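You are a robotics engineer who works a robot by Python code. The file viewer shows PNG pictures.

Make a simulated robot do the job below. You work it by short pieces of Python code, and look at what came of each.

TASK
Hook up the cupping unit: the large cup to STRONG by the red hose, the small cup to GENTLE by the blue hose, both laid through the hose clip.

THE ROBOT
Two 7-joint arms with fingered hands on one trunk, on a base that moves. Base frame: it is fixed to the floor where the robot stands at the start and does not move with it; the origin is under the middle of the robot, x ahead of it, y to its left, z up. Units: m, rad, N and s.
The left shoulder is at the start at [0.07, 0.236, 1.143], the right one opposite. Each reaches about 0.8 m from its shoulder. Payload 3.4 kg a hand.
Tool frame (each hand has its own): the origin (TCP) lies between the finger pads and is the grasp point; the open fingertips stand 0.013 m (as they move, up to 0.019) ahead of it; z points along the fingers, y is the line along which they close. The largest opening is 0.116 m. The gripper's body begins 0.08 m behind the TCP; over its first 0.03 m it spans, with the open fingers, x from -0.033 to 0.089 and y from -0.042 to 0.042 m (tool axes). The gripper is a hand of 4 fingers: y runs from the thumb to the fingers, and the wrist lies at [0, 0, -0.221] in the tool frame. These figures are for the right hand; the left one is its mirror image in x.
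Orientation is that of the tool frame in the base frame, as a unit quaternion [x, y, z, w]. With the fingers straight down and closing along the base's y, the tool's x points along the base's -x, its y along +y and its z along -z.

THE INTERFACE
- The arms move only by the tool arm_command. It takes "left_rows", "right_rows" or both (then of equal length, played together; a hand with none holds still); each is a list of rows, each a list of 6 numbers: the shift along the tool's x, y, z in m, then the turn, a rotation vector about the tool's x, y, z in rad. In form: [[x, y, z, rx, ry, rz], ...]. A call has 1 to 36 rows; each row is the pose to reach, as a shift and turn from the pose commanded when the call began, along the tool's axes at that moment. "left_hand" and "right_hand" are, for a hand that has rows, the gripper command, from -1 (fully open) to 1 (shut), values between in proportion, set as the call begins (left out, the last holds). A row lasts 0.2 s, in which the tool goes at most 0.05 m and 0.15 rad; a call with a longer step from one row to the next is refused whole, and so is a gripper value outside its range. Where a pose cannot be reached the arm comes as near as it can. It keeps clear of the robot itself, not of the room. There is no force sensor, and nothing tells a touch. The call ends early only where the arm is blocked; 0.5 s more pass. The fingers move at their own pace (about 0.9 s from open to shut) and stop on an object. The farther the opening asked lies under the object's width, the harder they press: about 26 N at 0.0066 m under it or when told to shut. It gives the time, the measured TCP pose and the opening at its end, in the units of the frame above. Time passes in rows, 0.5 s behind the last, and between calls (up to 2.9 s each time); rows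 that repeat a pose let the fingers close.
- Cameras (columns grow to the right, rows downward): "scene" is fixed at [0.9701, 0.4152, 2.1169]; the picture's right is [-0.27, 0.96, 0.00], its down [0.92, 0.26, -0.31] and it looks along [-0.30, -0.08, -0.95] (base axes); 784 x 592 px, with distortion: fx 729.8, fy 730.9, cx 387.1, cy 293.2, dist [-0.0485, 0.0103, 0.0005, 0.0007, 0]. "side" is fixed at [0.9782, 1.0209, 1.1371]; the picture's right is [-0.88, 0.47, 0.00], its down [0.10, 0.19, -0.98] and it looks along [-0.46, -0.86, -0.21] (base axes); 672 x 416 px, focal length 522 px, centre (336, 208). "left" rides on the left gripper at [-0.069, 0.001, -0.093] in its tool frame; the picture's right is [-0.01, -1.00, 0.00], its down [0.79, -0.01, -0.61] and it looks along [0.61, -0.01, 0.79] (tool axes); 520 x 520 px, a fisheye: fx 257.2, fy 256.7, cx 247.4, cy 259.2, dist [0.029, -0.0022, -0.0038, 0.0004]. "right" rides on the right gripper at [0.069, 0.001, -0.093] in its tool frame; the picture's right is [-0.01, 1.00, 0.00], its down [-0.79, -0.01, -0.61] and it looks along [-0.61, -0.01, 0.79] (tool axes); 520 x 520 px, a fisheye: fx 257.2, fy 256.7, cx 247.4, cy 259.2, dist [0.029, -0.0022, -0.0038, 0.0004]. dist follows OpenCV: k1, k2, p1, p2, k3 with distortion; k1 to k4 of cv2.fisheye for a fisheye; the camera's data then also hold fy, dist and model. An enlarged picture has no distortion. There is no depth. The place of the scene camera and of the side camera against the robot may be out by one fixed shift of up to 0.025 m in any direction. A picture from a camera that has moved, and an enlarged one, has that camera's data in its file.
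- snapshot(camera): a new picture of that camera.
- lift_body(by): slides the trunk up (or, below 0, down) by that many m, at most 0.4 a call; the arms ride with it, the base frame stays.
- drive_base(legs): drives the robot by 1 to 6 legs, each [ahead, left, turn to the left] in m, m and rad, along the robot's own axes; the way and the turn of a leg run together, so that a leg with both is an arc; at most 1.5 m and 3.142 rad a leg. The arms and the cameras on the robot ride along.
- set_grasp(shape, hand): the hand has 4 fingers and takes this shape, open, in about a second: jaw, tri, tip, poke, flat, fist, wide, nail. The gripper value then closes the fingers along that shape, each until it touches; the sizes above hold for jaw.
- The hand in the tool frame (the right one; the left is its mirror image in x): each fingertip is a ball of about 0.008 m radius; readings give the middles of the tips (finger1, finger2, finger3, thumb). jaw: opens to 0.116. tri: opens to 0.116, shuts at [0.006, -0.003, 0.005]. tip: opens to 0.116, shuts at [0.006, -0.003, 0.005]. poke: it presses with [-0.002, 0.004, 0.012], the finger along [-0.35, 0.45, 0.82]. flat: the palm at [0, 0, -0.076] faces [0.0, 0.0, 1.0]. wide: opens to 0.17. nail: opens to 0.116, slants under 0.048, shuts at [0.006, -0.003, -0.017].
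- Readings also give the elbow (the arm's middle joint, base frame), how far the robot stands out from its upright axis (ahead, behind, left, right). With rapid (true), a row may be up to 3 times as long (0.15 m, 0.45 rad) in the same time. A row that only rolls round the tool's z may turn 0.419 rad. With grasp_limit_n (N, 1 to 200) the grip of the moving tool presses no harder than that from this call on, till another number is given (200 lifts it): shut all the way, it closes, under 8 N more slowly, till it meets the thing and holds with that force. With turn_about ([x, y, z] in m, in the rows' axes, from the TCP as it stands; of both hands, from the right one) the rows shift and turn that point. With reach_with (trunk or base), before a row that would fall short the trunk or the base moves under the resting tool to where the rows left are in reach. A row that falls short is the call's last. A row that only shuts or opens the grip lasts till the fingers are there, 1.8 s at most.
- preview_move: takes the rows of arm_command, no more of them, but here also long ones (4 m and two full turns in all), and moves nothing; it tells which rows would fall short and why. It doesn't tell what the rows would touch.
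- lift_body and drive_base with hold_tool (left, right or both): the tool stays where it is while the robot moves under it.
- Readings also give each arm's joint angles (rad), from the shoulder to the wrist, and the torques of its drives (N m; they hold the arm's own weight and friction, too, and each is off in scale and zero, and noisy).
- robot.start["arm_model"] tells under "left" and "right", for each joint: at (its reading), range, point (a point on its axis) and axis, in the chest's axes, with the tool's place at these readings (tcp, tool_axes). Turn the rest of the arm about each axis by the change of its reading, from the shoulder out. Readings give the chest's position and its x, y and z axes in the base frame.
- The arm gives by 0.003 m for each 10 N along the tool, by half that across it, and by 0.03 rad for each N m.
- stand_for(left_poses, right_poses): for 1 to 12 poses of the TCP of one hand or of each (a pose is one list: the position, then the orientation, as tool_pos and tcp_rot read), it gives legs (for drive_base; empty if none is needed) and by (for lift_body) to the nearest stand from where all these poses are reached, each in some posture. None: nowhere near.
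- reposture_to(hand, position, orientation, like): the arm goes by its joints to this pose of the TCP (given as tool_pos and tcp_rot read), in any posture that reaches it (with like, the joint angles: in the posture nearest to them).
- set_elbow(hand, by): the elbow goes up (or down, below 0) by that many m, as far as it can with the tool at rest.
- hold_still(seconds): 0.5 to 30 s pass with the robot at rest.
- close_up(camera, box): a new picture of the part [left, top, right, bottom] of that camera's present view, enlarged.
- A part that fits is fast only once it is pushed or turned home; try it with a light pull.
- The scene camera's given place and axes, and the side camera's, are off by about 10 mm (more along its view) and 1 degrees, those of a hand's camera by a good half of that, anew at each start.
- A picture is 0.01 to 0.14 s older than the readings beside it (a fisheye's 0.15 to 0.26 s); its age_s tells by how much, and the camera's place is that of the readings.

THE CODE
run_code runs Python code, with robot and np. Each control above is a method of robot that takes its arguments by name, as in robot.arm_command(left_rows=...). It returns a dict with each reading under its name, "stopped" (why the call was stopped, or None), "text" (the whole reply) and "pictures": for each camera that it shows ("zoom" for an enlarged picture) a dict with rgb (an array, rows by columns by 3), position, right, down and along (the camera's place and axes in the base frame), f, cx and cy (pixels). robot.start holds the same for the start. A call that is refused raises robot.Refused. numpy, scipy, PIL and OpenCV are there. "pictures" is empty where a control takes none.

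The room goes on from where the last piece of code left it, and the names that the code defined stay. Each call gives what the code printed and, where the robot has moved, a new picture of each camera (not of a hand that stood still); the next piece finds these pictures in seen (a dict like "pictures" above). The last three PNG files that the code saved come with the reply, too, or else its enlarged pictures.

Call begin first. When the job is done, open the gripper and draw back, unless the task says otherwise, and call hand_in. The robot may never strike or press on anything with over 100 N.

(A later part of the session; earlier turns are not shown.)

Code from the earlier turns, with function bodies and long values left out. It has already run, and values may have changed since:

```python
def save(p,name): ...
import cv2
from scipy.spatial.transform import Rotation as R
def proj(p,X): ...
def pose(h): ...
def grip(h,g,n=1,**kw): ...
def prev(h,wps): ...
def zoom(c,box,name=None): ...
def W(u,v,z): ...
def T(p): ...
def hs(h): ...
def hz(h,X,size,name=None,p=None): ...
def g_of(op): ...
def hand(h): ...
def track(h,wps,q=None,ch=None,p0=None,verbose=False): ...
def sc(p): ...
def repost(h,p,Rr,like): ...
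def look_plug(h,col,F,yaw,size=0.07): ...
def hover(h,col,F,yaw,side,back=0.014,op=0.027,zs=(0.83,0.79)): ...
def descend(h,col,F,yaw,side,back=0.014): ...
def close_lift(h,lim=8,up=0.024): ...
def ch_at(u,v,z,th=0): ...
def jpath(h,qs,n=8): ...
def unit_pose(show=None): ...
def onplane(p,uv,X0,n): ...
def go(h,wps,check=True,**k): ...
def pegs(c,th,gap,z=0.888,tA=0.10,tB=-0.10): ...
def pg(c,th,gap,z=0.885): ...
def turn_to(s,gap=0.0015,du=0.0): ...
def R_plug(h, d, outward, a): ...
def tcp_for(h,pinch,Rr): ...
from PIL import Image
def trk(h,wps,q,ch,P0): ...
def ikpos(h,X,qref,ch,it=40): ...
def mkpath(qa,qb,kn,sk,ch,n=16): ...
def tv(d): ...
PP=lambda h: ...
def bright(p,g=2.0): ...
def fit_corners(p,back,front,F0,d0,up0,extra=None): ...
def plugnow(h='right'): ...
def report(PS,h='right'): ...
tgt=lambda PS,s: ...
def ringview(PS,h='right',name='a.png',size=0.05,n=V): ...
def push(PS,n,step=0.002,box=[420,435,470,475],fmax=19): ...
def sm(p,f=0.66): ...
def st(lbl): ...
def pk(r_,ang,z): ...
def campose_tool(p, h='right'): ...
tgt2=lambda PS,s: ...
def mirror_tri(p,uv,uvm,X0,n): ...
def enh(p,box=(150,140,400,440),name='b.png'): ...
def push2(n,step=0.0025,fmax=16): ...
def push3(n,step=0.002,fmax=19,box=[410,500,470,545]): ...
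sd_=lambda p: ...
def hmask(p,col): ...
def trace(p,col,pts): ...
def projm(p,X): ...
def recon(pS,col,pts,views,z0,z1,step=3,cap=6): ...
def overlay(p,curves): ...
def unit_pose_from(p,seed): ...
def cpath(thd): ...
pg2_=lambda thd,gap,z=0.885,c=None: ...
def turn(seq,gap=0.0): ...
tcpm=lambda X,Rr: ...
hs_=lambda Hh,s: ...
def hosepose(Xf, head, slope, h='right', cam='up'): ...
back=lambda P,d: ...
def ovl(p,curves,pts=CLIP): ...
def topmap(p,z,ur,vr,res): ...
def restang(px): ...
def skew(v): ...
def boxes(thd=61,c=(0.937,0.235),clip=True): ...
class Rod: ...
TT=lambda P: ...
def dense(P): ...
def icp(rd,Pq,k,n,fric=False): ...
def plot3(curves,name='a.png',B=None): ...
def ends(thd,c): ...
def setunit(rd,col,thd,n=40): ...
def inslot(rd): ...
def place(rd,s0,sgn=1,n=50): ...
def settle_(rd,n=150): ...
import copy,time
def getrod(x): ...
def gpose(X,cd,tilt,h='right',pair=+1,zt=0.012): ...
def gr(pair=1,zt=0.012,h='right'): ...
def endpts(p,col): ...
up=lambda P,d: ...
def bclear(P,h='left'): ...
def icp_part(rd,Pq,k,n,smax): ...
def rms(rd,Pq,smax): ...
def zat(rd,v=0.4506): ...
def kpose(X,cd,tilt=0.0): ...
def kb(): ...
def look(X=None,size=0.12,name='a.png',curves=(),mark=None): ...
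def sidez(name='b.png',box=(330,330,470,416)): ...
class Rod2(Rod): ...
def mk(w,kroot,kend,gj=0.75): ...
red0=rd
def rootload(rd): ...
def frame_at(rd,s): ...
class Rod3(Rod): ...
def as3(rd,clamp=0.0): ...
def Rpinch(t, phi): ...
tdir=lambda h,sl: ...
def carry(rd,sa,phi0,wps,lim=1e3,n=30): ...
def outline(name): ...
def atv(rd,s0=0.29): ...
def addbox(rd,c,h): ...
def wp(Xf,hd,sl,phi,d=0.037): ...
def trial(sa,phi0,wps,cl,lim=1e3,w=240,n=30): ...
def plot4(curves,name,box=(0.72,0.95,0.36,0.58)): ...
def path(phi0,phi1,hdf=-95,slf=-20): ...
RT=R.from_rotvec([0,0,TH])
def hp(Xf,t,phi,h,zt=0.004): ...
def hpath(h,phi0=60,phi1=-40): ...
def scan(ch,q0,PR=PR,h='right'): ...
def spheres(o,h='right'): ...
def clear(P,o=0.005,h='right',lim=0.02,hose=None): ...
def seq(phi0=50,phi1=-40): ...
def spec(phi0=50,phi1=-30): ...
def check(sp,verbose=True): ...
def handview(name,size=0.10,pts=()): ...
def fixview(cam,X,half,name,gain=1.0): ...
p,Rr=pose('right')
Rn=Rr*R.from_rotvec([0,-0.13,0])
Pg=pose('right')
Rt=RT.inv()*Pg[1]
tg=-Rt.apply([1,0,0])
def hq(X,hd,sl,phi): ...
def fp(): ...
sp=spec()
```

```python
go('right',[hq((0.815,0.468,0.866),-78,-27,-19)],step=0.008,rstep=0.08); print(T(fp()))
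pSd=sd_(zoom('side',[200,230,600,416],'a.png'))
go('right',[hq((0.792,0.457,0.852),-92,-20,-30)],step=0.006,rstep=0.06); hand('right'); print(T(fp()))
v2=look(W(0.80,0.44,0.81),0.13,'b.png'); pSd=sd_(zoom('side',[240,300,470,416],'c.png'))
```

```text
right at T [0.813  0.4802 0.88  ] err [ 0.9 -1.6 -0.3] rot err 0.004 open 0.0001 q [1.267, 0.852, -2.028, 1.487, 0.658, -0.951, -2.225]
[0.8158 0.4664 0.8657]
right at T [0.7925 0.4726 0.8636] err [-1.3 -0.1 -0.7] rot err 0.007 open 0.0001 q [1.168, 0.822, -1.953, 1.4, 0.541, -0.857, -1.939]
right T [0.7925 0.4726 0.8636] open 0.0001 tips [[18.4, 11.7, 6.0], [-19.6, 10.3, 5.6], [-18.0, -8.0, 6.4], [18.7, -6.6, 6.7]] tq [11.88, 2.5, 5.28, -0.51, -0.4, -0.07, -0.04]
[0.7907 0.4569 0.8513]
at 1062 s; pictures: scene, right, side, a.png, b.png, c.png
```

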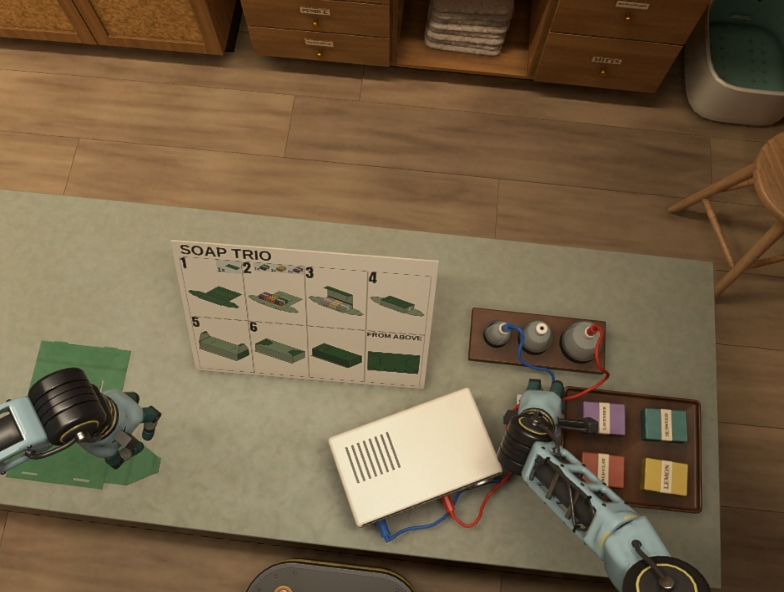

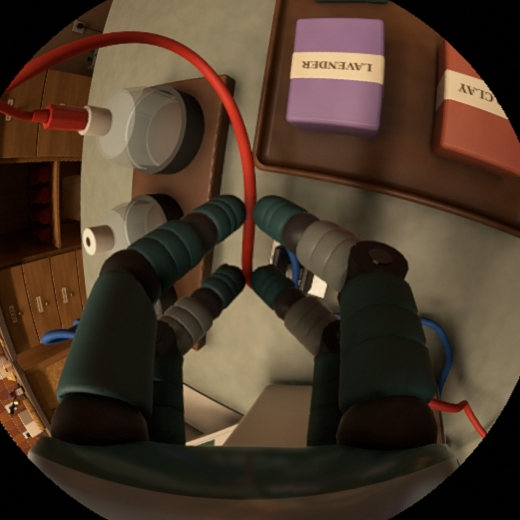

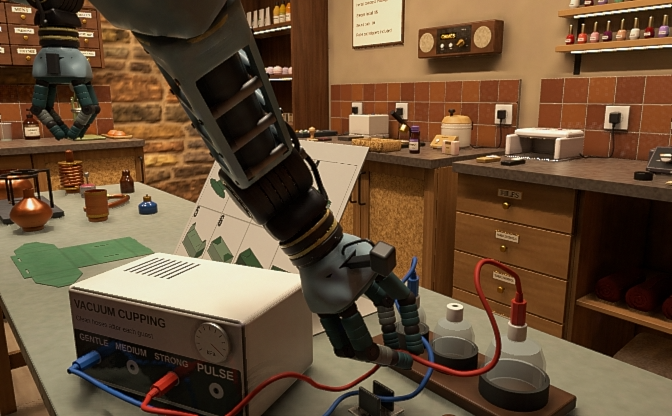

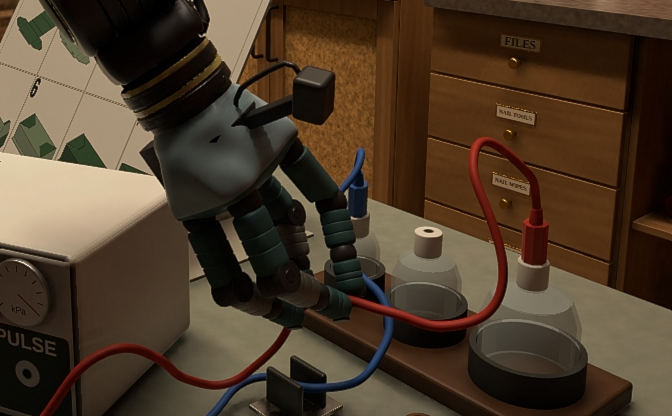

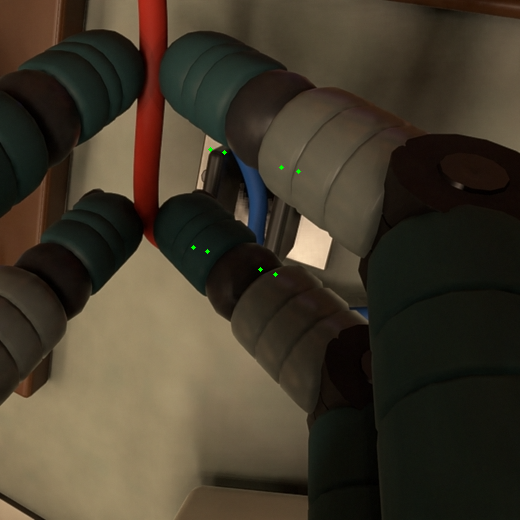

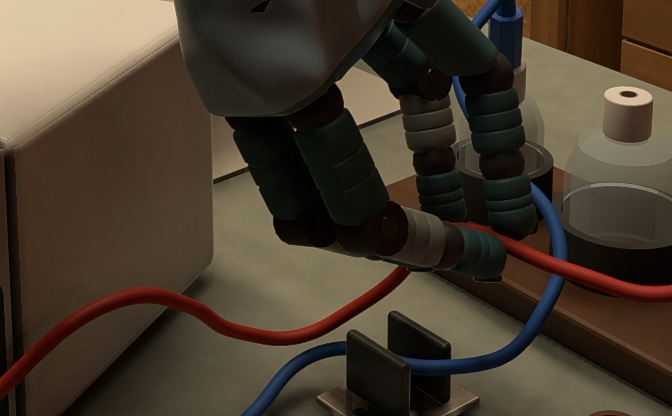

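```python
zl=np.array([-0.40,0.68,-0.62]); zl/=np.linalg.norm(zl); upv=np.array([0,0,1.])-zl*zl[2]; upv/=np.linalg.norm(upv)
Rl=RT*R.from_matrix(np.c_[-upv,np.cross(zl,-upv),zl]); PL=(W(0.81,0.25,1.02),Rl)
print(bclear(PL),clear(PL,0.116,'left',lim=0.05))
track('left',[(W(0.90,0.05,1.06),Rl),PL]); prev('left',[(W(0.90,0.05,1.06),Rl),PL])
go('left',[(W(0.90,0.05,1.06),Rl)],grip=-1.0); go('left',[PL])
vl=hz('left',W(0.81,0.43,0.80),0.16); save(ovl(vl,[]),'a.png')
```

```text
{'cam': np.float64(0.186), 'knuck': np.float64(0.114), 'tips': np.float64(0.118), 'wrist': np.float64(0.182)} []
[ 1.45  0.2  -2.    1.43 -2.34  0.28 -0.74] worst 0.0002 maxstep 0.09 min|q6| 0.25 elbow [ 1.01 -0.15  1.29] wrist [0.9  0.1  1.16]
every row is in reach
left fingertips at the last pose, as now bent (base frame): [[0.732, 0.397, 1.033], [0.747, 0.38, 1.002], [0.763, 0.393, 1.003], [0.747, 0.41, 1.032]]
left at T [0.8984 0.0509 1.0609] err [-1.6  0.9  0.9] rot err 0.005 open 0.1159 q [1.625, 1.026, -2.128, 2.175, -2.384, 0.274, -0.951]
left at T [0.8142 0.2502 1.0219] err [4.2 0.2 1.9] rot err 0.005 open 0.1159 q [1.388, 0.229, -1.911, 1.452, -2.335, 0.344, -0.831]
at 1068 s; pictures: scene, left, side, a.png
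```

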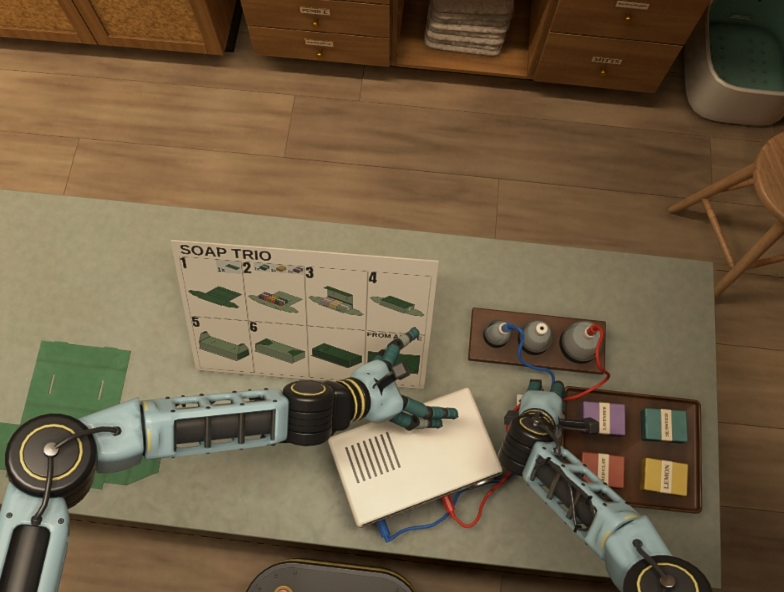

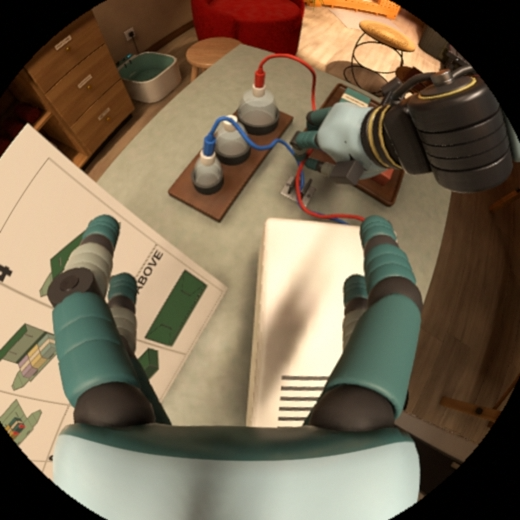

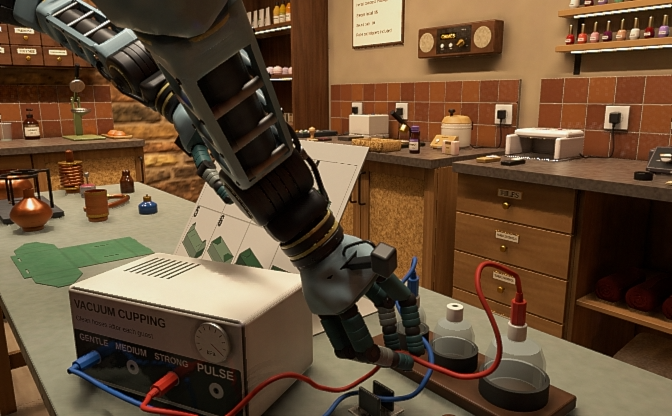

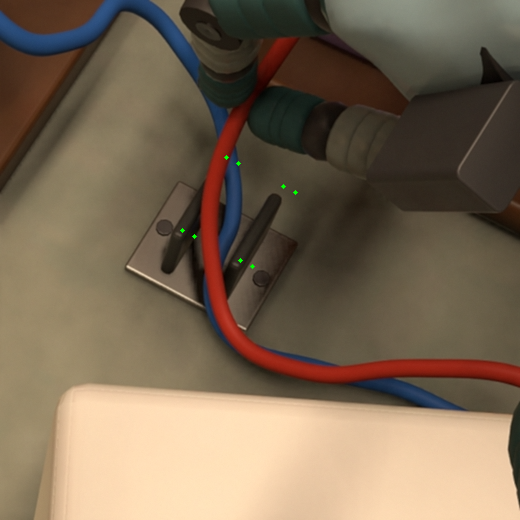

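```python
def obs(n1='a.png',n2='b.png'):
    vl=hz('left',W(0.806,0.442,0.80),0.13); save(vl,n1); p=sd_(zoom('side',[290,330,440,416])); Image.fromarray(np.clip(np.asarray(p['rgb'])*1.5,0,255).astype('uint8')).save(n2); return vl,p
go('right',[hq((0.793,0.456,0.838),-92,-20,-30)],step=0.005); print(T(fp())); obs('c.png','b.png')
go('right',[hq((0.794,0.457,0.827),-92,-20,-30)],step=0.004); print(T(fp())); print(clear(pose('right'))); obs()
```

```text
right at T [0.7965 0.4713 0.8508] err [ 1.7 -0.3  0.5] rot err 0.003 open 0.0001 q [1.127, 0.791, -1.955, 1.363, 0.492, -0.846, -1.892]
[0.7947 0.4557 0.8385]
right at T [0.7955 0.4711 0.8382] err [-0.3 -1.6 -1.1] rot err 0.007 open 0.0001 q [1.101, 0.761, -1.955, 1.304, 0.485, -0.81, -1.892]
[0.7938 0.4555 0.8258]
['wallN/fing 9', 'wallF/fing 6', 'unit/box 16']
at 1071 s; pictures: scene, right, side, c.png, a.png, b.png
```

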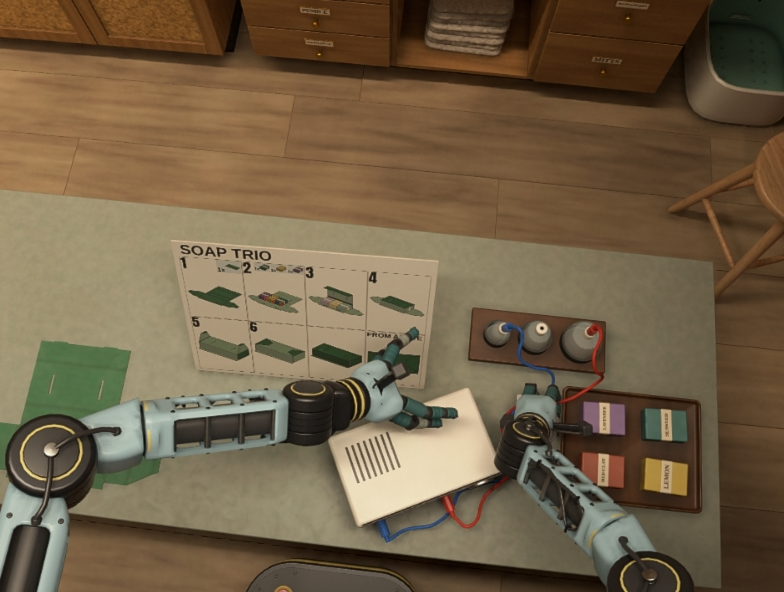

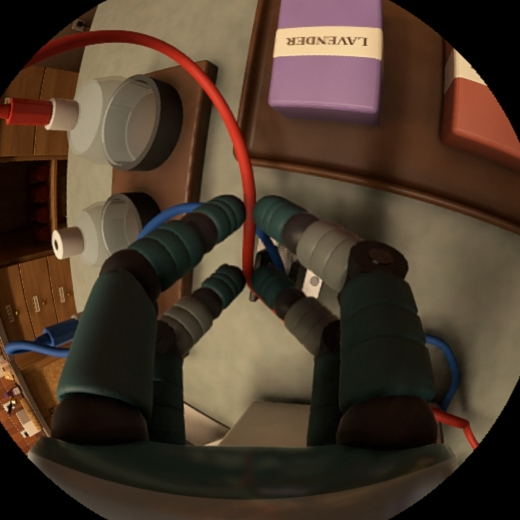

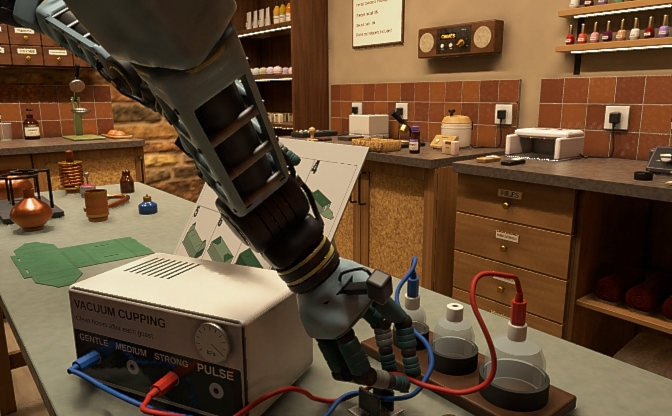

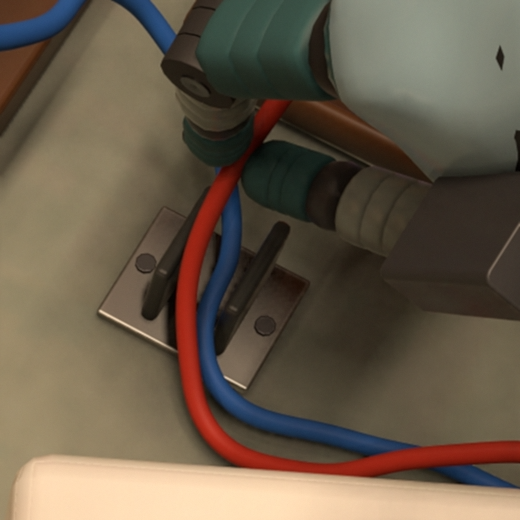

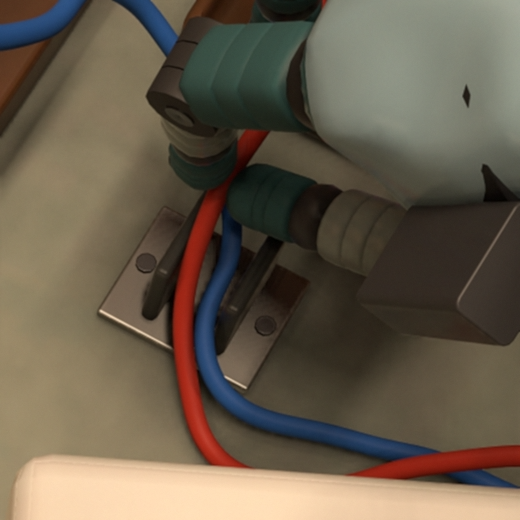

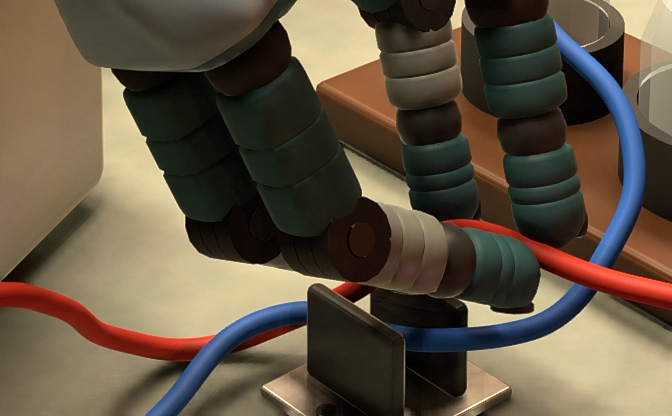

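```python
go('right',[hq((0.795,0.460,0.840),-92,-20,-30),hq((0.798,0.475,0.838),-92,-20,-30)],step=0.004); print(T(fp())); obs('c.png','b.png')
go('right',[hq((0.799,0.477,0.827),-92,-20,-30)],step=0.004); print(T(fp())); print(clear(pose('right'))); obs()
```

```text
right at T [0.7985 0.4901 0.8502] err [-1.3 -0.6 -0.1] rot err 0.001 open 0.0001 q [1.126, 0.831, -1.953, 1.354, 0.497, -0.803, -1.92]
[0.7967 0.4744 0.8379]
right at T [0.8028 0.4933 0.8401] err [2.  0.6 0.8] rot err 0.002 open 0.0001 q [1.1, 0.819, -1.955, 1.326, 0.475, -0.784, -1.901]
[0.801  0.4776 0.8278]
['wallN/fing 18', 'wallF/fing 11', 'soap/fing 17']
at 1074 s; pictures: scene, right, side, c.png, a.png, b.png
```

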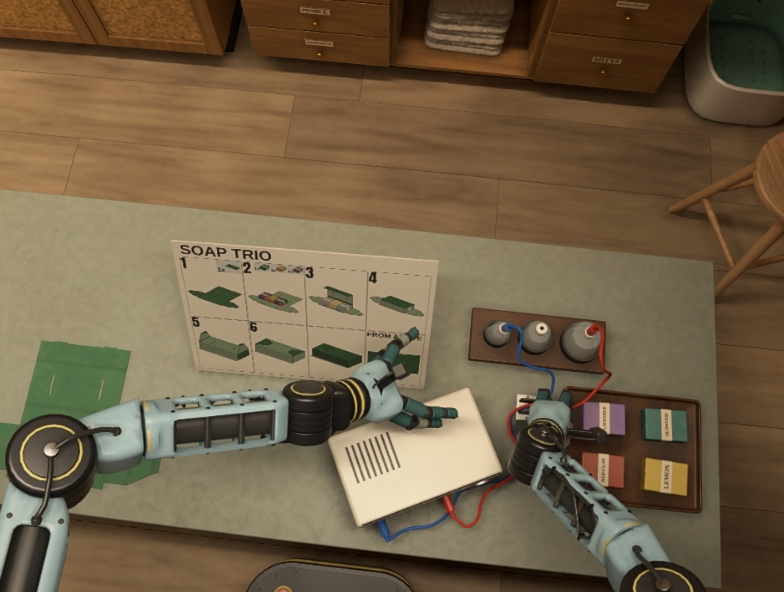

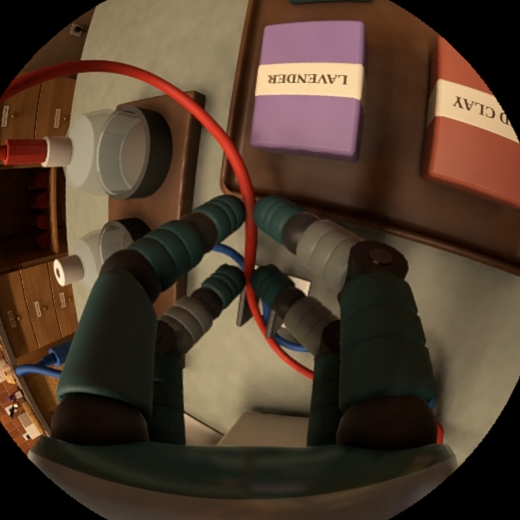

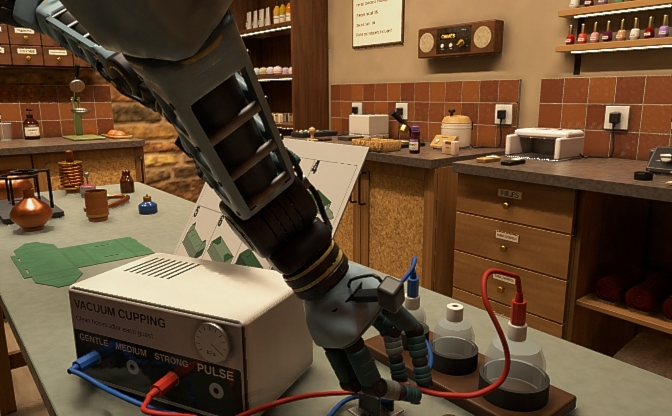

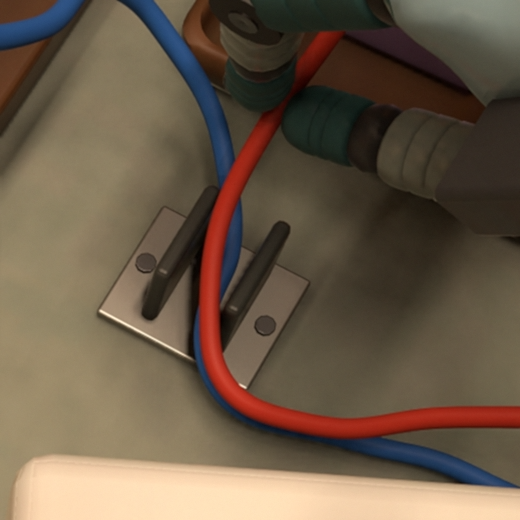

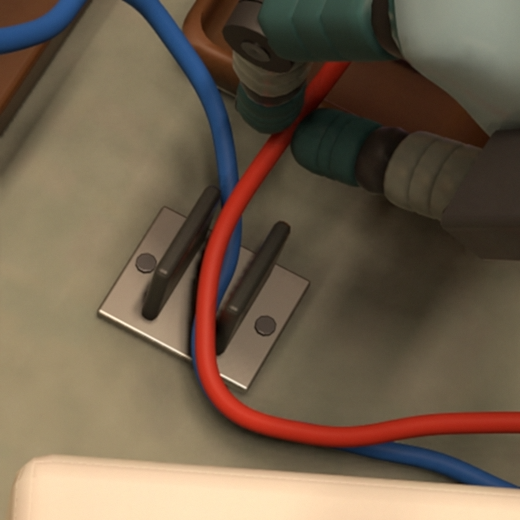

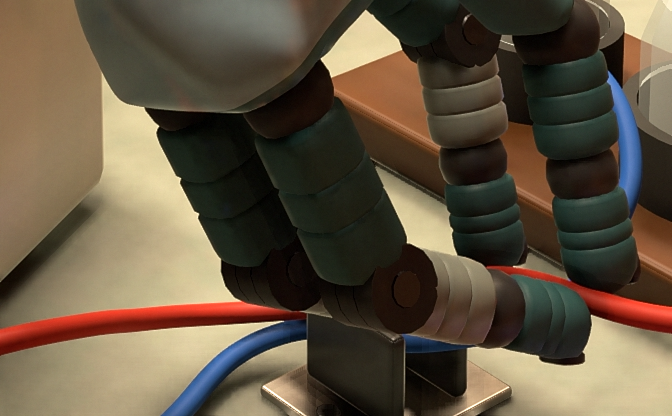

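```python
go('right',[hq((0.801,0.483,0.814),-92,-20,-28)],step=0.004); print(T(fp())); print(clear(pose('right'))); obs('c.png','b.png')
go('right',[hq((0.802,0.484,0.802),-92,-20,-26)],step=0.004); print(T(fp())); print(clear(pose('right'))); hand('right'); obs()
```

```text
right at T [0.8013 0.4993 0.8282] err [-1.3  0.7  1.8] rot err 0.007 open 0.0001 q [1.084, 0.784, -1.958, 1.251, 0.529, -0.752, -1.939]
[0.7997 0.4837 0.8158]
['wallN/fing 12', 'wallF/fing 10', 'tray/fing 19', 'soap/fing 6']
right at T [0.8035 0.4998 0.8119] err [ 0.2  0.2 -2.5] rot err 0.01 open 0.0001 q [1.063, 0.735, -1.958, 1.171, 0.597, -0.74, -1.979]
[0.802  0.4842 0.7995]
['table/fing 8', 'wallN/fing 6', 'wallF/fing 10', 'tray/fing 6', 'soap/fing 4', 'soap2/knuck 19']
right T [0.8035 0.4998 0.8119] open 0.0001 tips [[18.4, 11.7, 6.0], [-19.6, 10.3, 5.6], [-18.0, -8.0, 6.4], [18.7, -6.6, 6.7]] tq [11.3, 1.88, 4.04, -1.13, -0.19, -0.2, -0.05]
at 1076 s; pictures: scene, right, side, c.png, a.png, b.png
```

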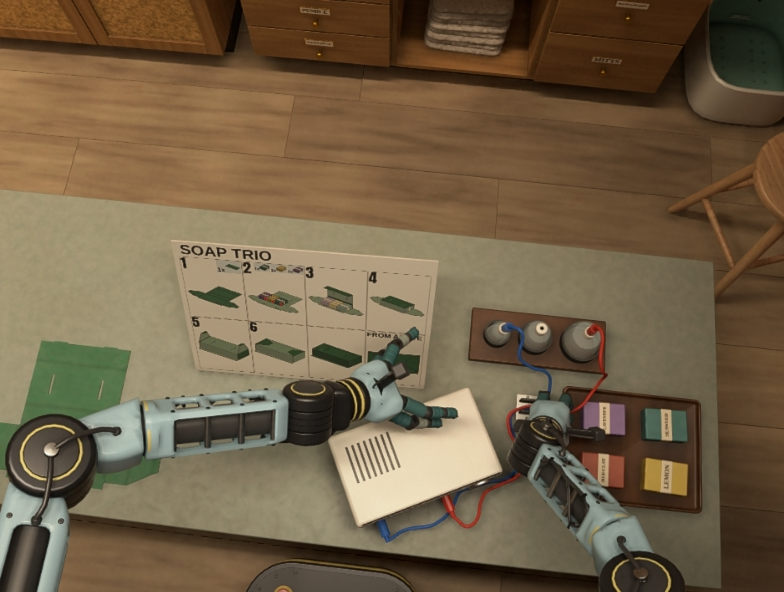

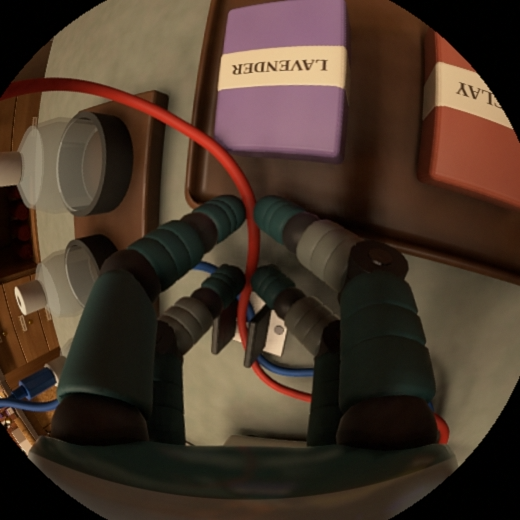

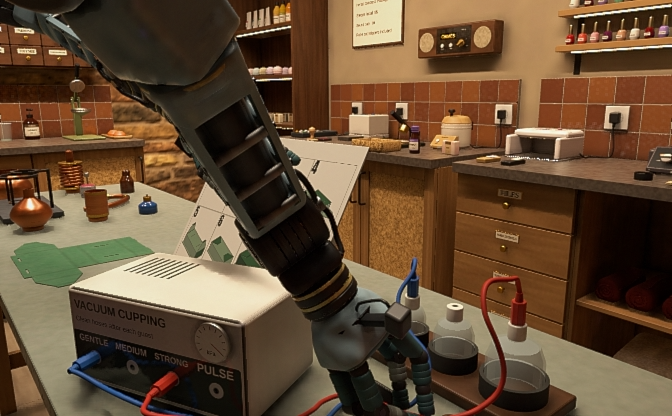

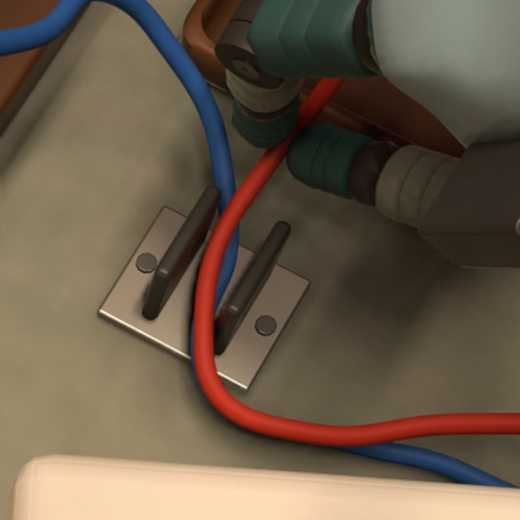

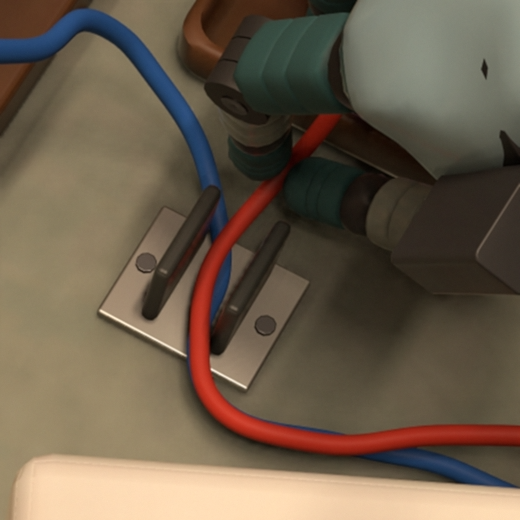

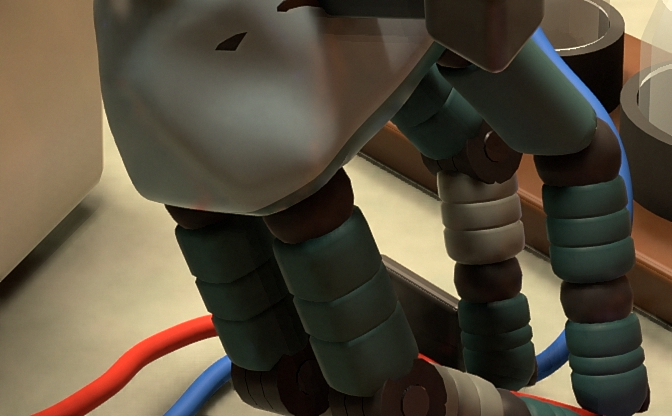

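```python
vr=hz('right',W(0.803,0.442,0.797),0.09); save(ovl(vr,[]),'a.png'); vl=hz('left',W(0.803,0.442,0.797),0.09); save(ovl(vl,[]),'b.png'); vt=fixview('scene',W(0.803,0.442,0.797),45,'c.png',1.2)
```

```text
at 1076 s; pictures: a.png, b.png, c.png
```

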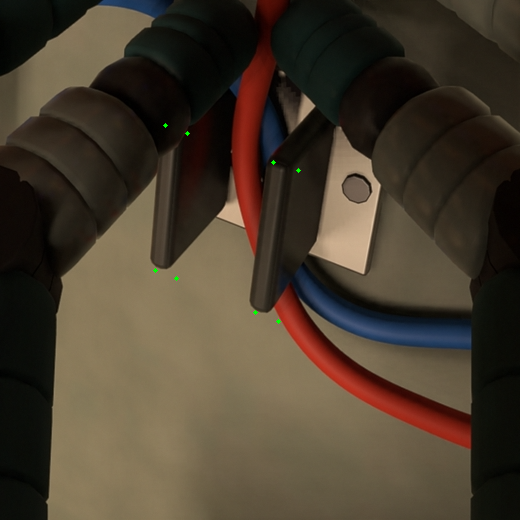

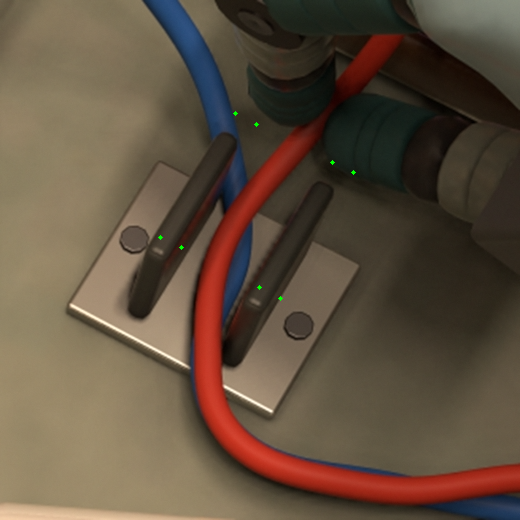

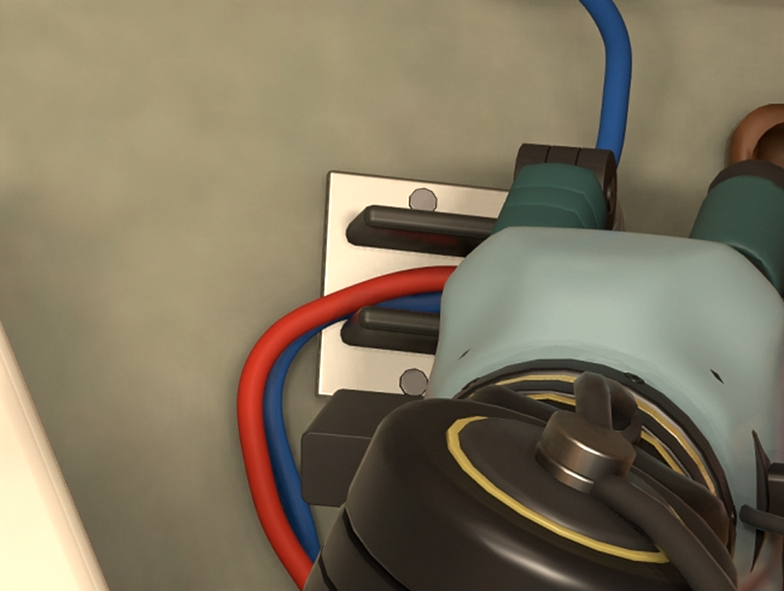

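```python
done=[((0.865,0.485,0.885),-50,-40,6),((0.815,0.468,0.866),-78,-27,-19),((0.792,0.457,0.852),-92,-20,-30),((0.794,0.457,0.827),-92,-20,-30),((0.798,0.475,0.838),-92,-20,-30),((0.801,0.483,0.814),-92,-20,-28),((0.802,0.484,0.800),-92,-20,-26)]
vs=sd_(zoom('side',[330,240,600,416])); vt2=sc(zoom('scene',[440,300,680,520]))
mods={}
for cl in (0,1e3):
    for lim in (4,8):
        rd=as3(red0,cl); addbox(rd,(0.7996,0.45,0.78),(0.02,0.03,0.012)); rd.anc=None; F,tq,out=carry(rd,0.29,50,[wp(*x) for x in done],lim,n=12); mods[cl,lim]=copy.deepcopy(rd); print(cl,lim,F,atv(rd)); settle_(rd,120); D=dense(rd.X); print('   free',inslot(rd),[np.round(D[s*20],3).tolist() for s in (27,29,31,33)])
def draw(p,curves,name,gain=1.2):
    im=np.clip(np.asarray(p['rgb'])*gain,0,255).astype('uint8').copy()
    for P,c in curves: cv2.polylines(im,[np.array([proj(p,W(*x)) for x in P]).astype('int32')],False,c,1,cv2.LINE_AA)
    Image.fromarray(im).save(name)
cv_=[(mods[k].X,c) for k,c in zip(mods,[(255,255,0),(0,255,0),(0,255,255),(255,255,255)])]
draw(vs,cv_,'a.png'); draw(vt2,cv_,'b.png')
```

```text
0 4 [300. 271. 129.] 34.6:(0.799,0.799) 36.2:(0.800,0.798) 37.9:(0.804,0.797)
   free s 35-38 v 0.466-0.435 z 0.802-0.798 [[0.804, 0.515, 0.843], [0.81, 0.513, 0.825], [0.813, 0.5, 0.811], [0.81, 0.482, 0.805]]
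0 8 [-227.  185. -289.] 34.6:(0.800,0.797) 36.2:(0.800,0.795) 37.9:(0.806,0.795)
   free s 35-38 v 0.466-0.435 z 0.800-0.797 [[0.804, 0.516, 0.84], [0.81, 0.513, 0.822], [0.813, 0.5, 0.809], [0.81, 0.482, 0.802]]
1000.0 4 [-469.   38. -104.] 34.6:(0.800,0.799) 36.2:(0.801,0.798) 37.9:(0.806,0.796)
   free s 35-38 v 0.465-0.435 z 0.803-0.797 [[0.813, 0.524, 0.838], [0.822, 0.513, 0.825], [0.822, 0.498, 0.813], [0.815, 0.48, 0.807]]
1000.0 8 [-530.   95. -188.] 34.6:(0.800,0.798) 36.2:(0.801,0.797) 37.9:(0.807,0.795)
   free s 35-38 v 0.465-0.436 z 0.803-0.796 [[0.813, 0.524, 0.838], [0.822, 0.513, 0.825], [0.821, 0.498, 0.813], [0.814, 0.48, 0.806]]
at 1076 s; pictures: a.png, b.png
```

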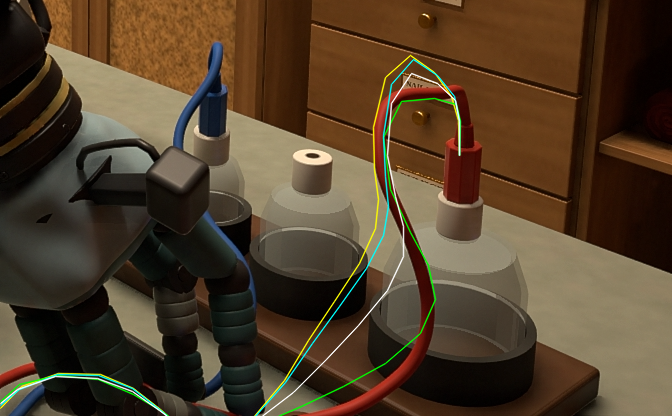

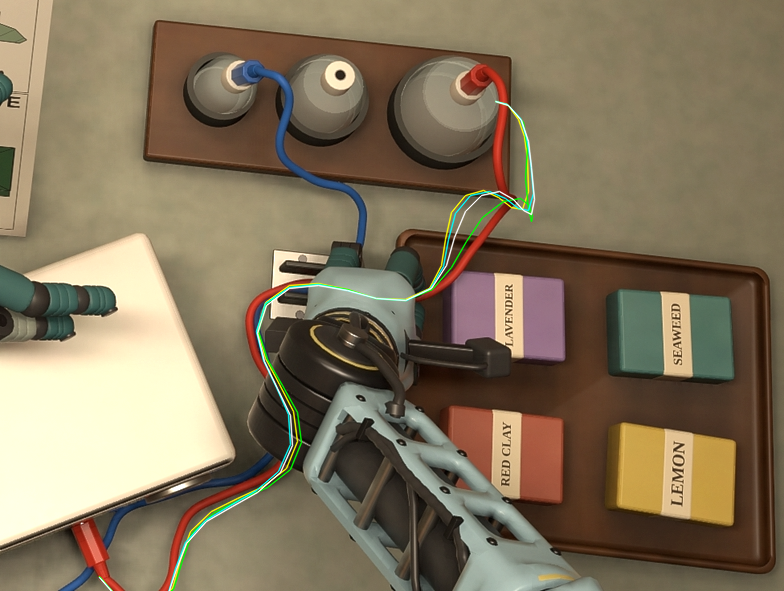

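```python
Prel=hq((0.809,0.485,0.800),-97,-27,-22); print(clear(Prel),clear(Prel,0.02))
go('right',[Prel],step=0.003,rstep=0.03); print(T(fp())); obs('c.png','b.png')
grip('right',g_of(0.013),n=3); hand('right')
vr=hz('right',W(0.803,0.46,0.80),0.11); save(vr,'c.png'); obs()
```

```text
['table/fing 9', 'wallN/fing 6', 'wallF/fing 11', 'tray/fing 12', 'soap/fing 6'] ['table/fing 7', 'wallN/fing 7', 'wallF/fing 14', 'tray/fing 9', 'soap/fing 5']
right at T [0.8108 0.4966 0.8143] err [-0.3 -2.3  0. ] rot err 0.007 open 0.0001 q [1.066, 0.627, -1.957, 1.089, 0.702, -0.939, -2.016]
[0.8088 0.4826 0.8001]
right T [0.8106 0.4968 0.8143] open 0.013 tips [[18.5, 15.6, 4.2], [-18.3, 14.1, 5.1], [-19.2, -14.9, 5.2], [18.9, -15.4, 5.2]] tq [12.63, 2.16, 3.9, -0.92, -0.31, -0.29, -0.1]
at 1080 s; pictures: scene, right, side, c.png, a.png, b.png
```

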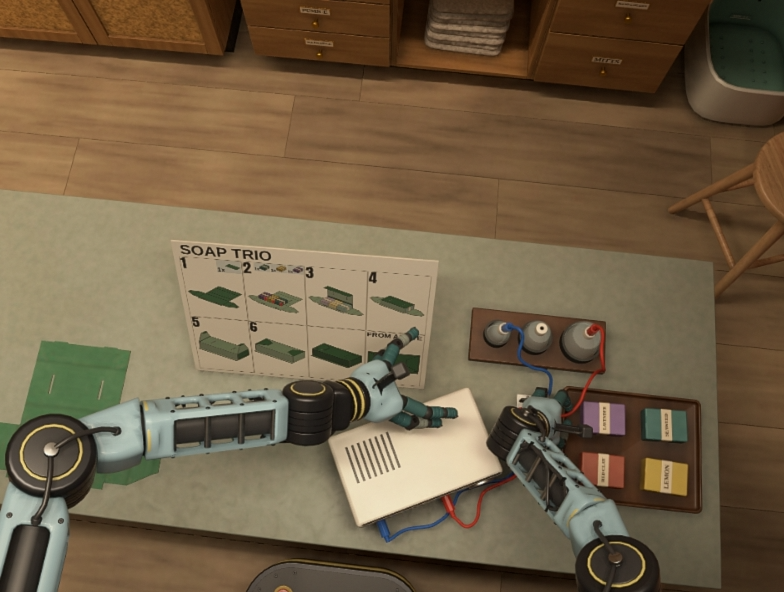

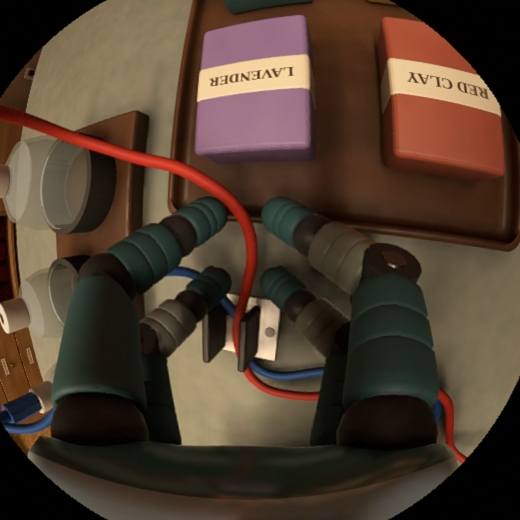

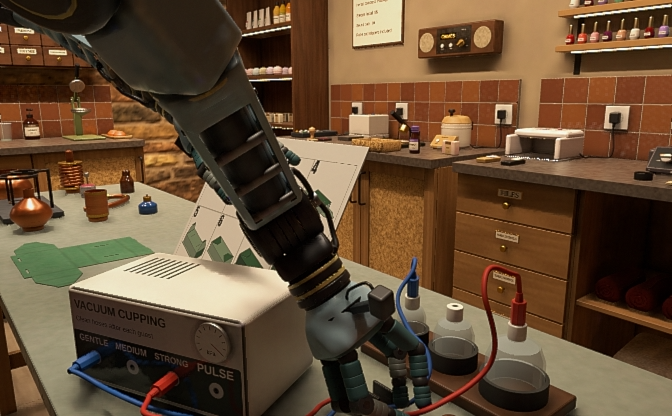

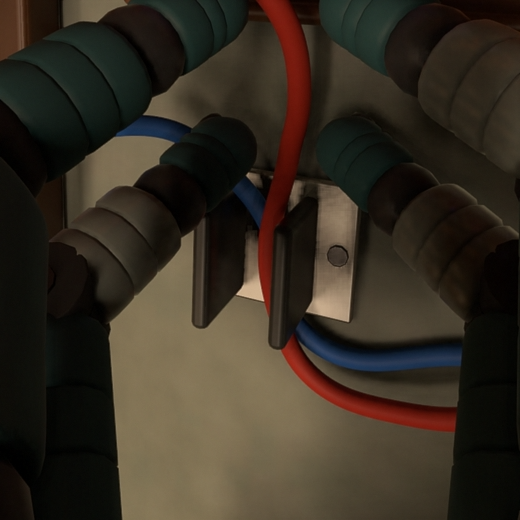

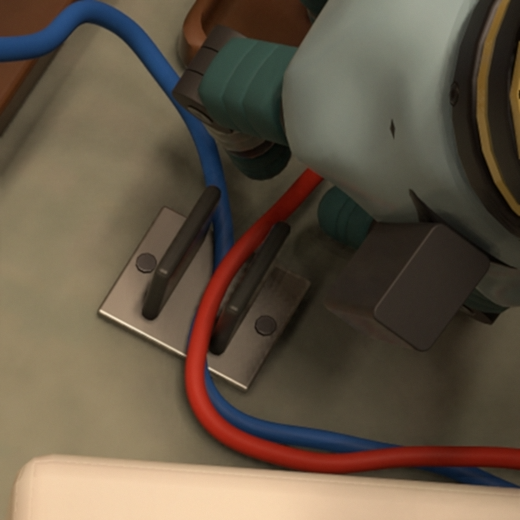

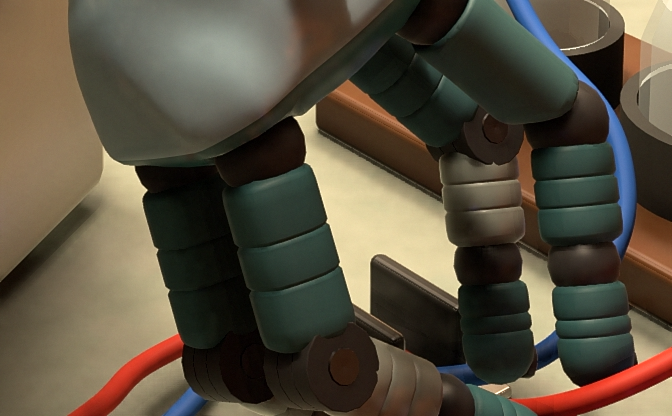

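```python
p,Rr=pose('right')
go('right',[(p+W(0,-0.002,0.005),Rr)],step=0.002,grip=g_of(0.024),hold=2)
go('right',[(p+W(0,-0.006,0.020),Rr)],step=0.003); print(clear(pose('right'),0.024)); save(hs('right'),'c.png'); obs()
```

```text
right at T [0.8119 0.4945 0.8214] err [ 1.3 -0.3  2.1] rot err 0.004 open 0.0224 q [1.079, 0.642, -1.957, 1.122, 0.696, -0.955, -2.011]
right at T [0.8106 0.4935 0.8344] err [0.  2.7 0.1] rot err 0.007 open 0.0233 q [1.107, 0.665, -1.951, 1.178, 0.695, -0.998, -2.011]
['wallN/fing 14', 'wallF/fing 12', 'soap/fing 14']
at 1082 s; pictures: scene, right, side, c.png, a.png, b.png
```

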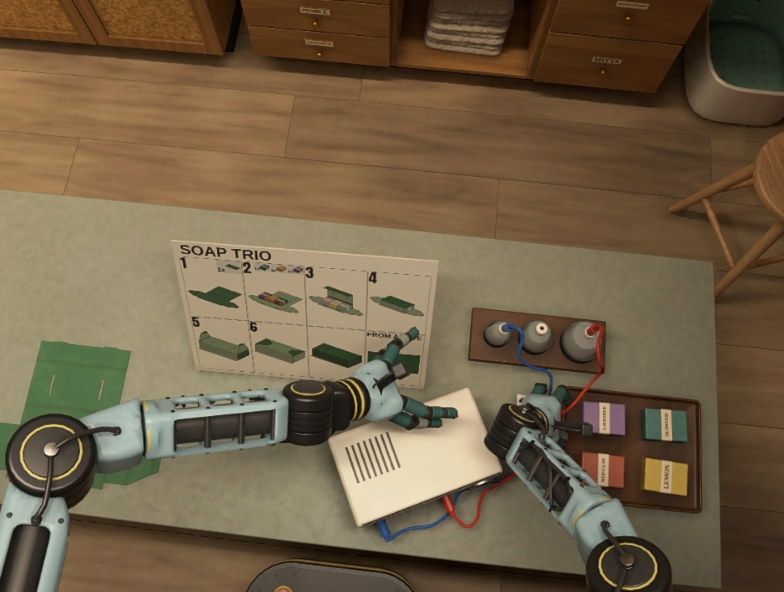

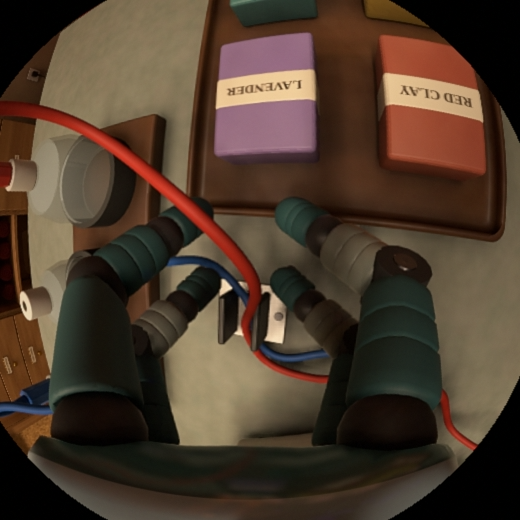

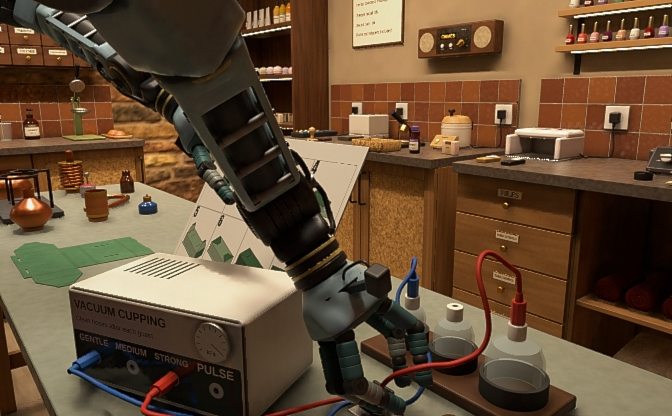

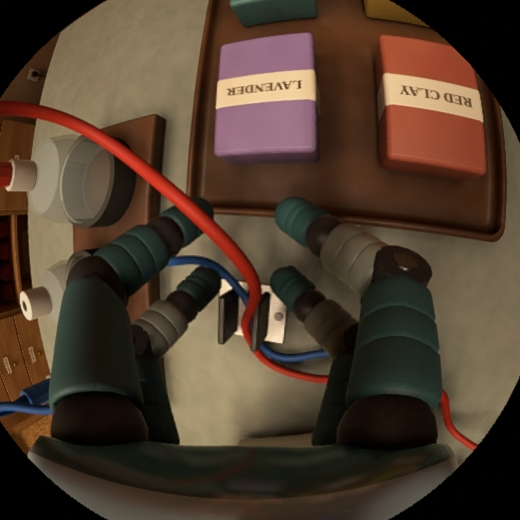

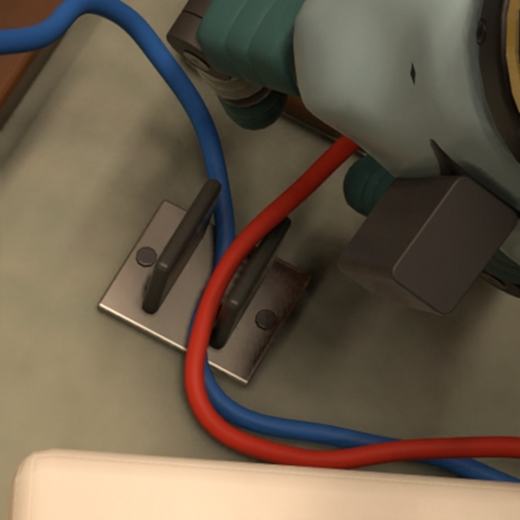

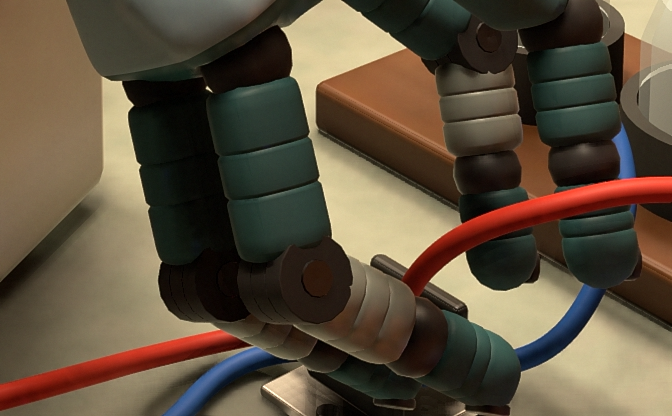

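```python
vr=hs('right'); vrz=hz('right',W(0.80,0.49,0.83),0.13); save(vrz,'a.png'); vs=sd_(zoom('side',[280,240,560,416])); vt2=sc(zoom('scene',[440,300,680,520])); vl=hz('left',W(0.80,0.47,0.82),0.2)
pts=[(520,300),(510,272),(487,255),(480,280),(487,330),(470,358),(410,372),(385,385)]
cv_=[]
save(vs,'b.png'); save(vt2,'c.png')
```

```text
at 1082 s; pictures: a.png, b.png, c.png
```

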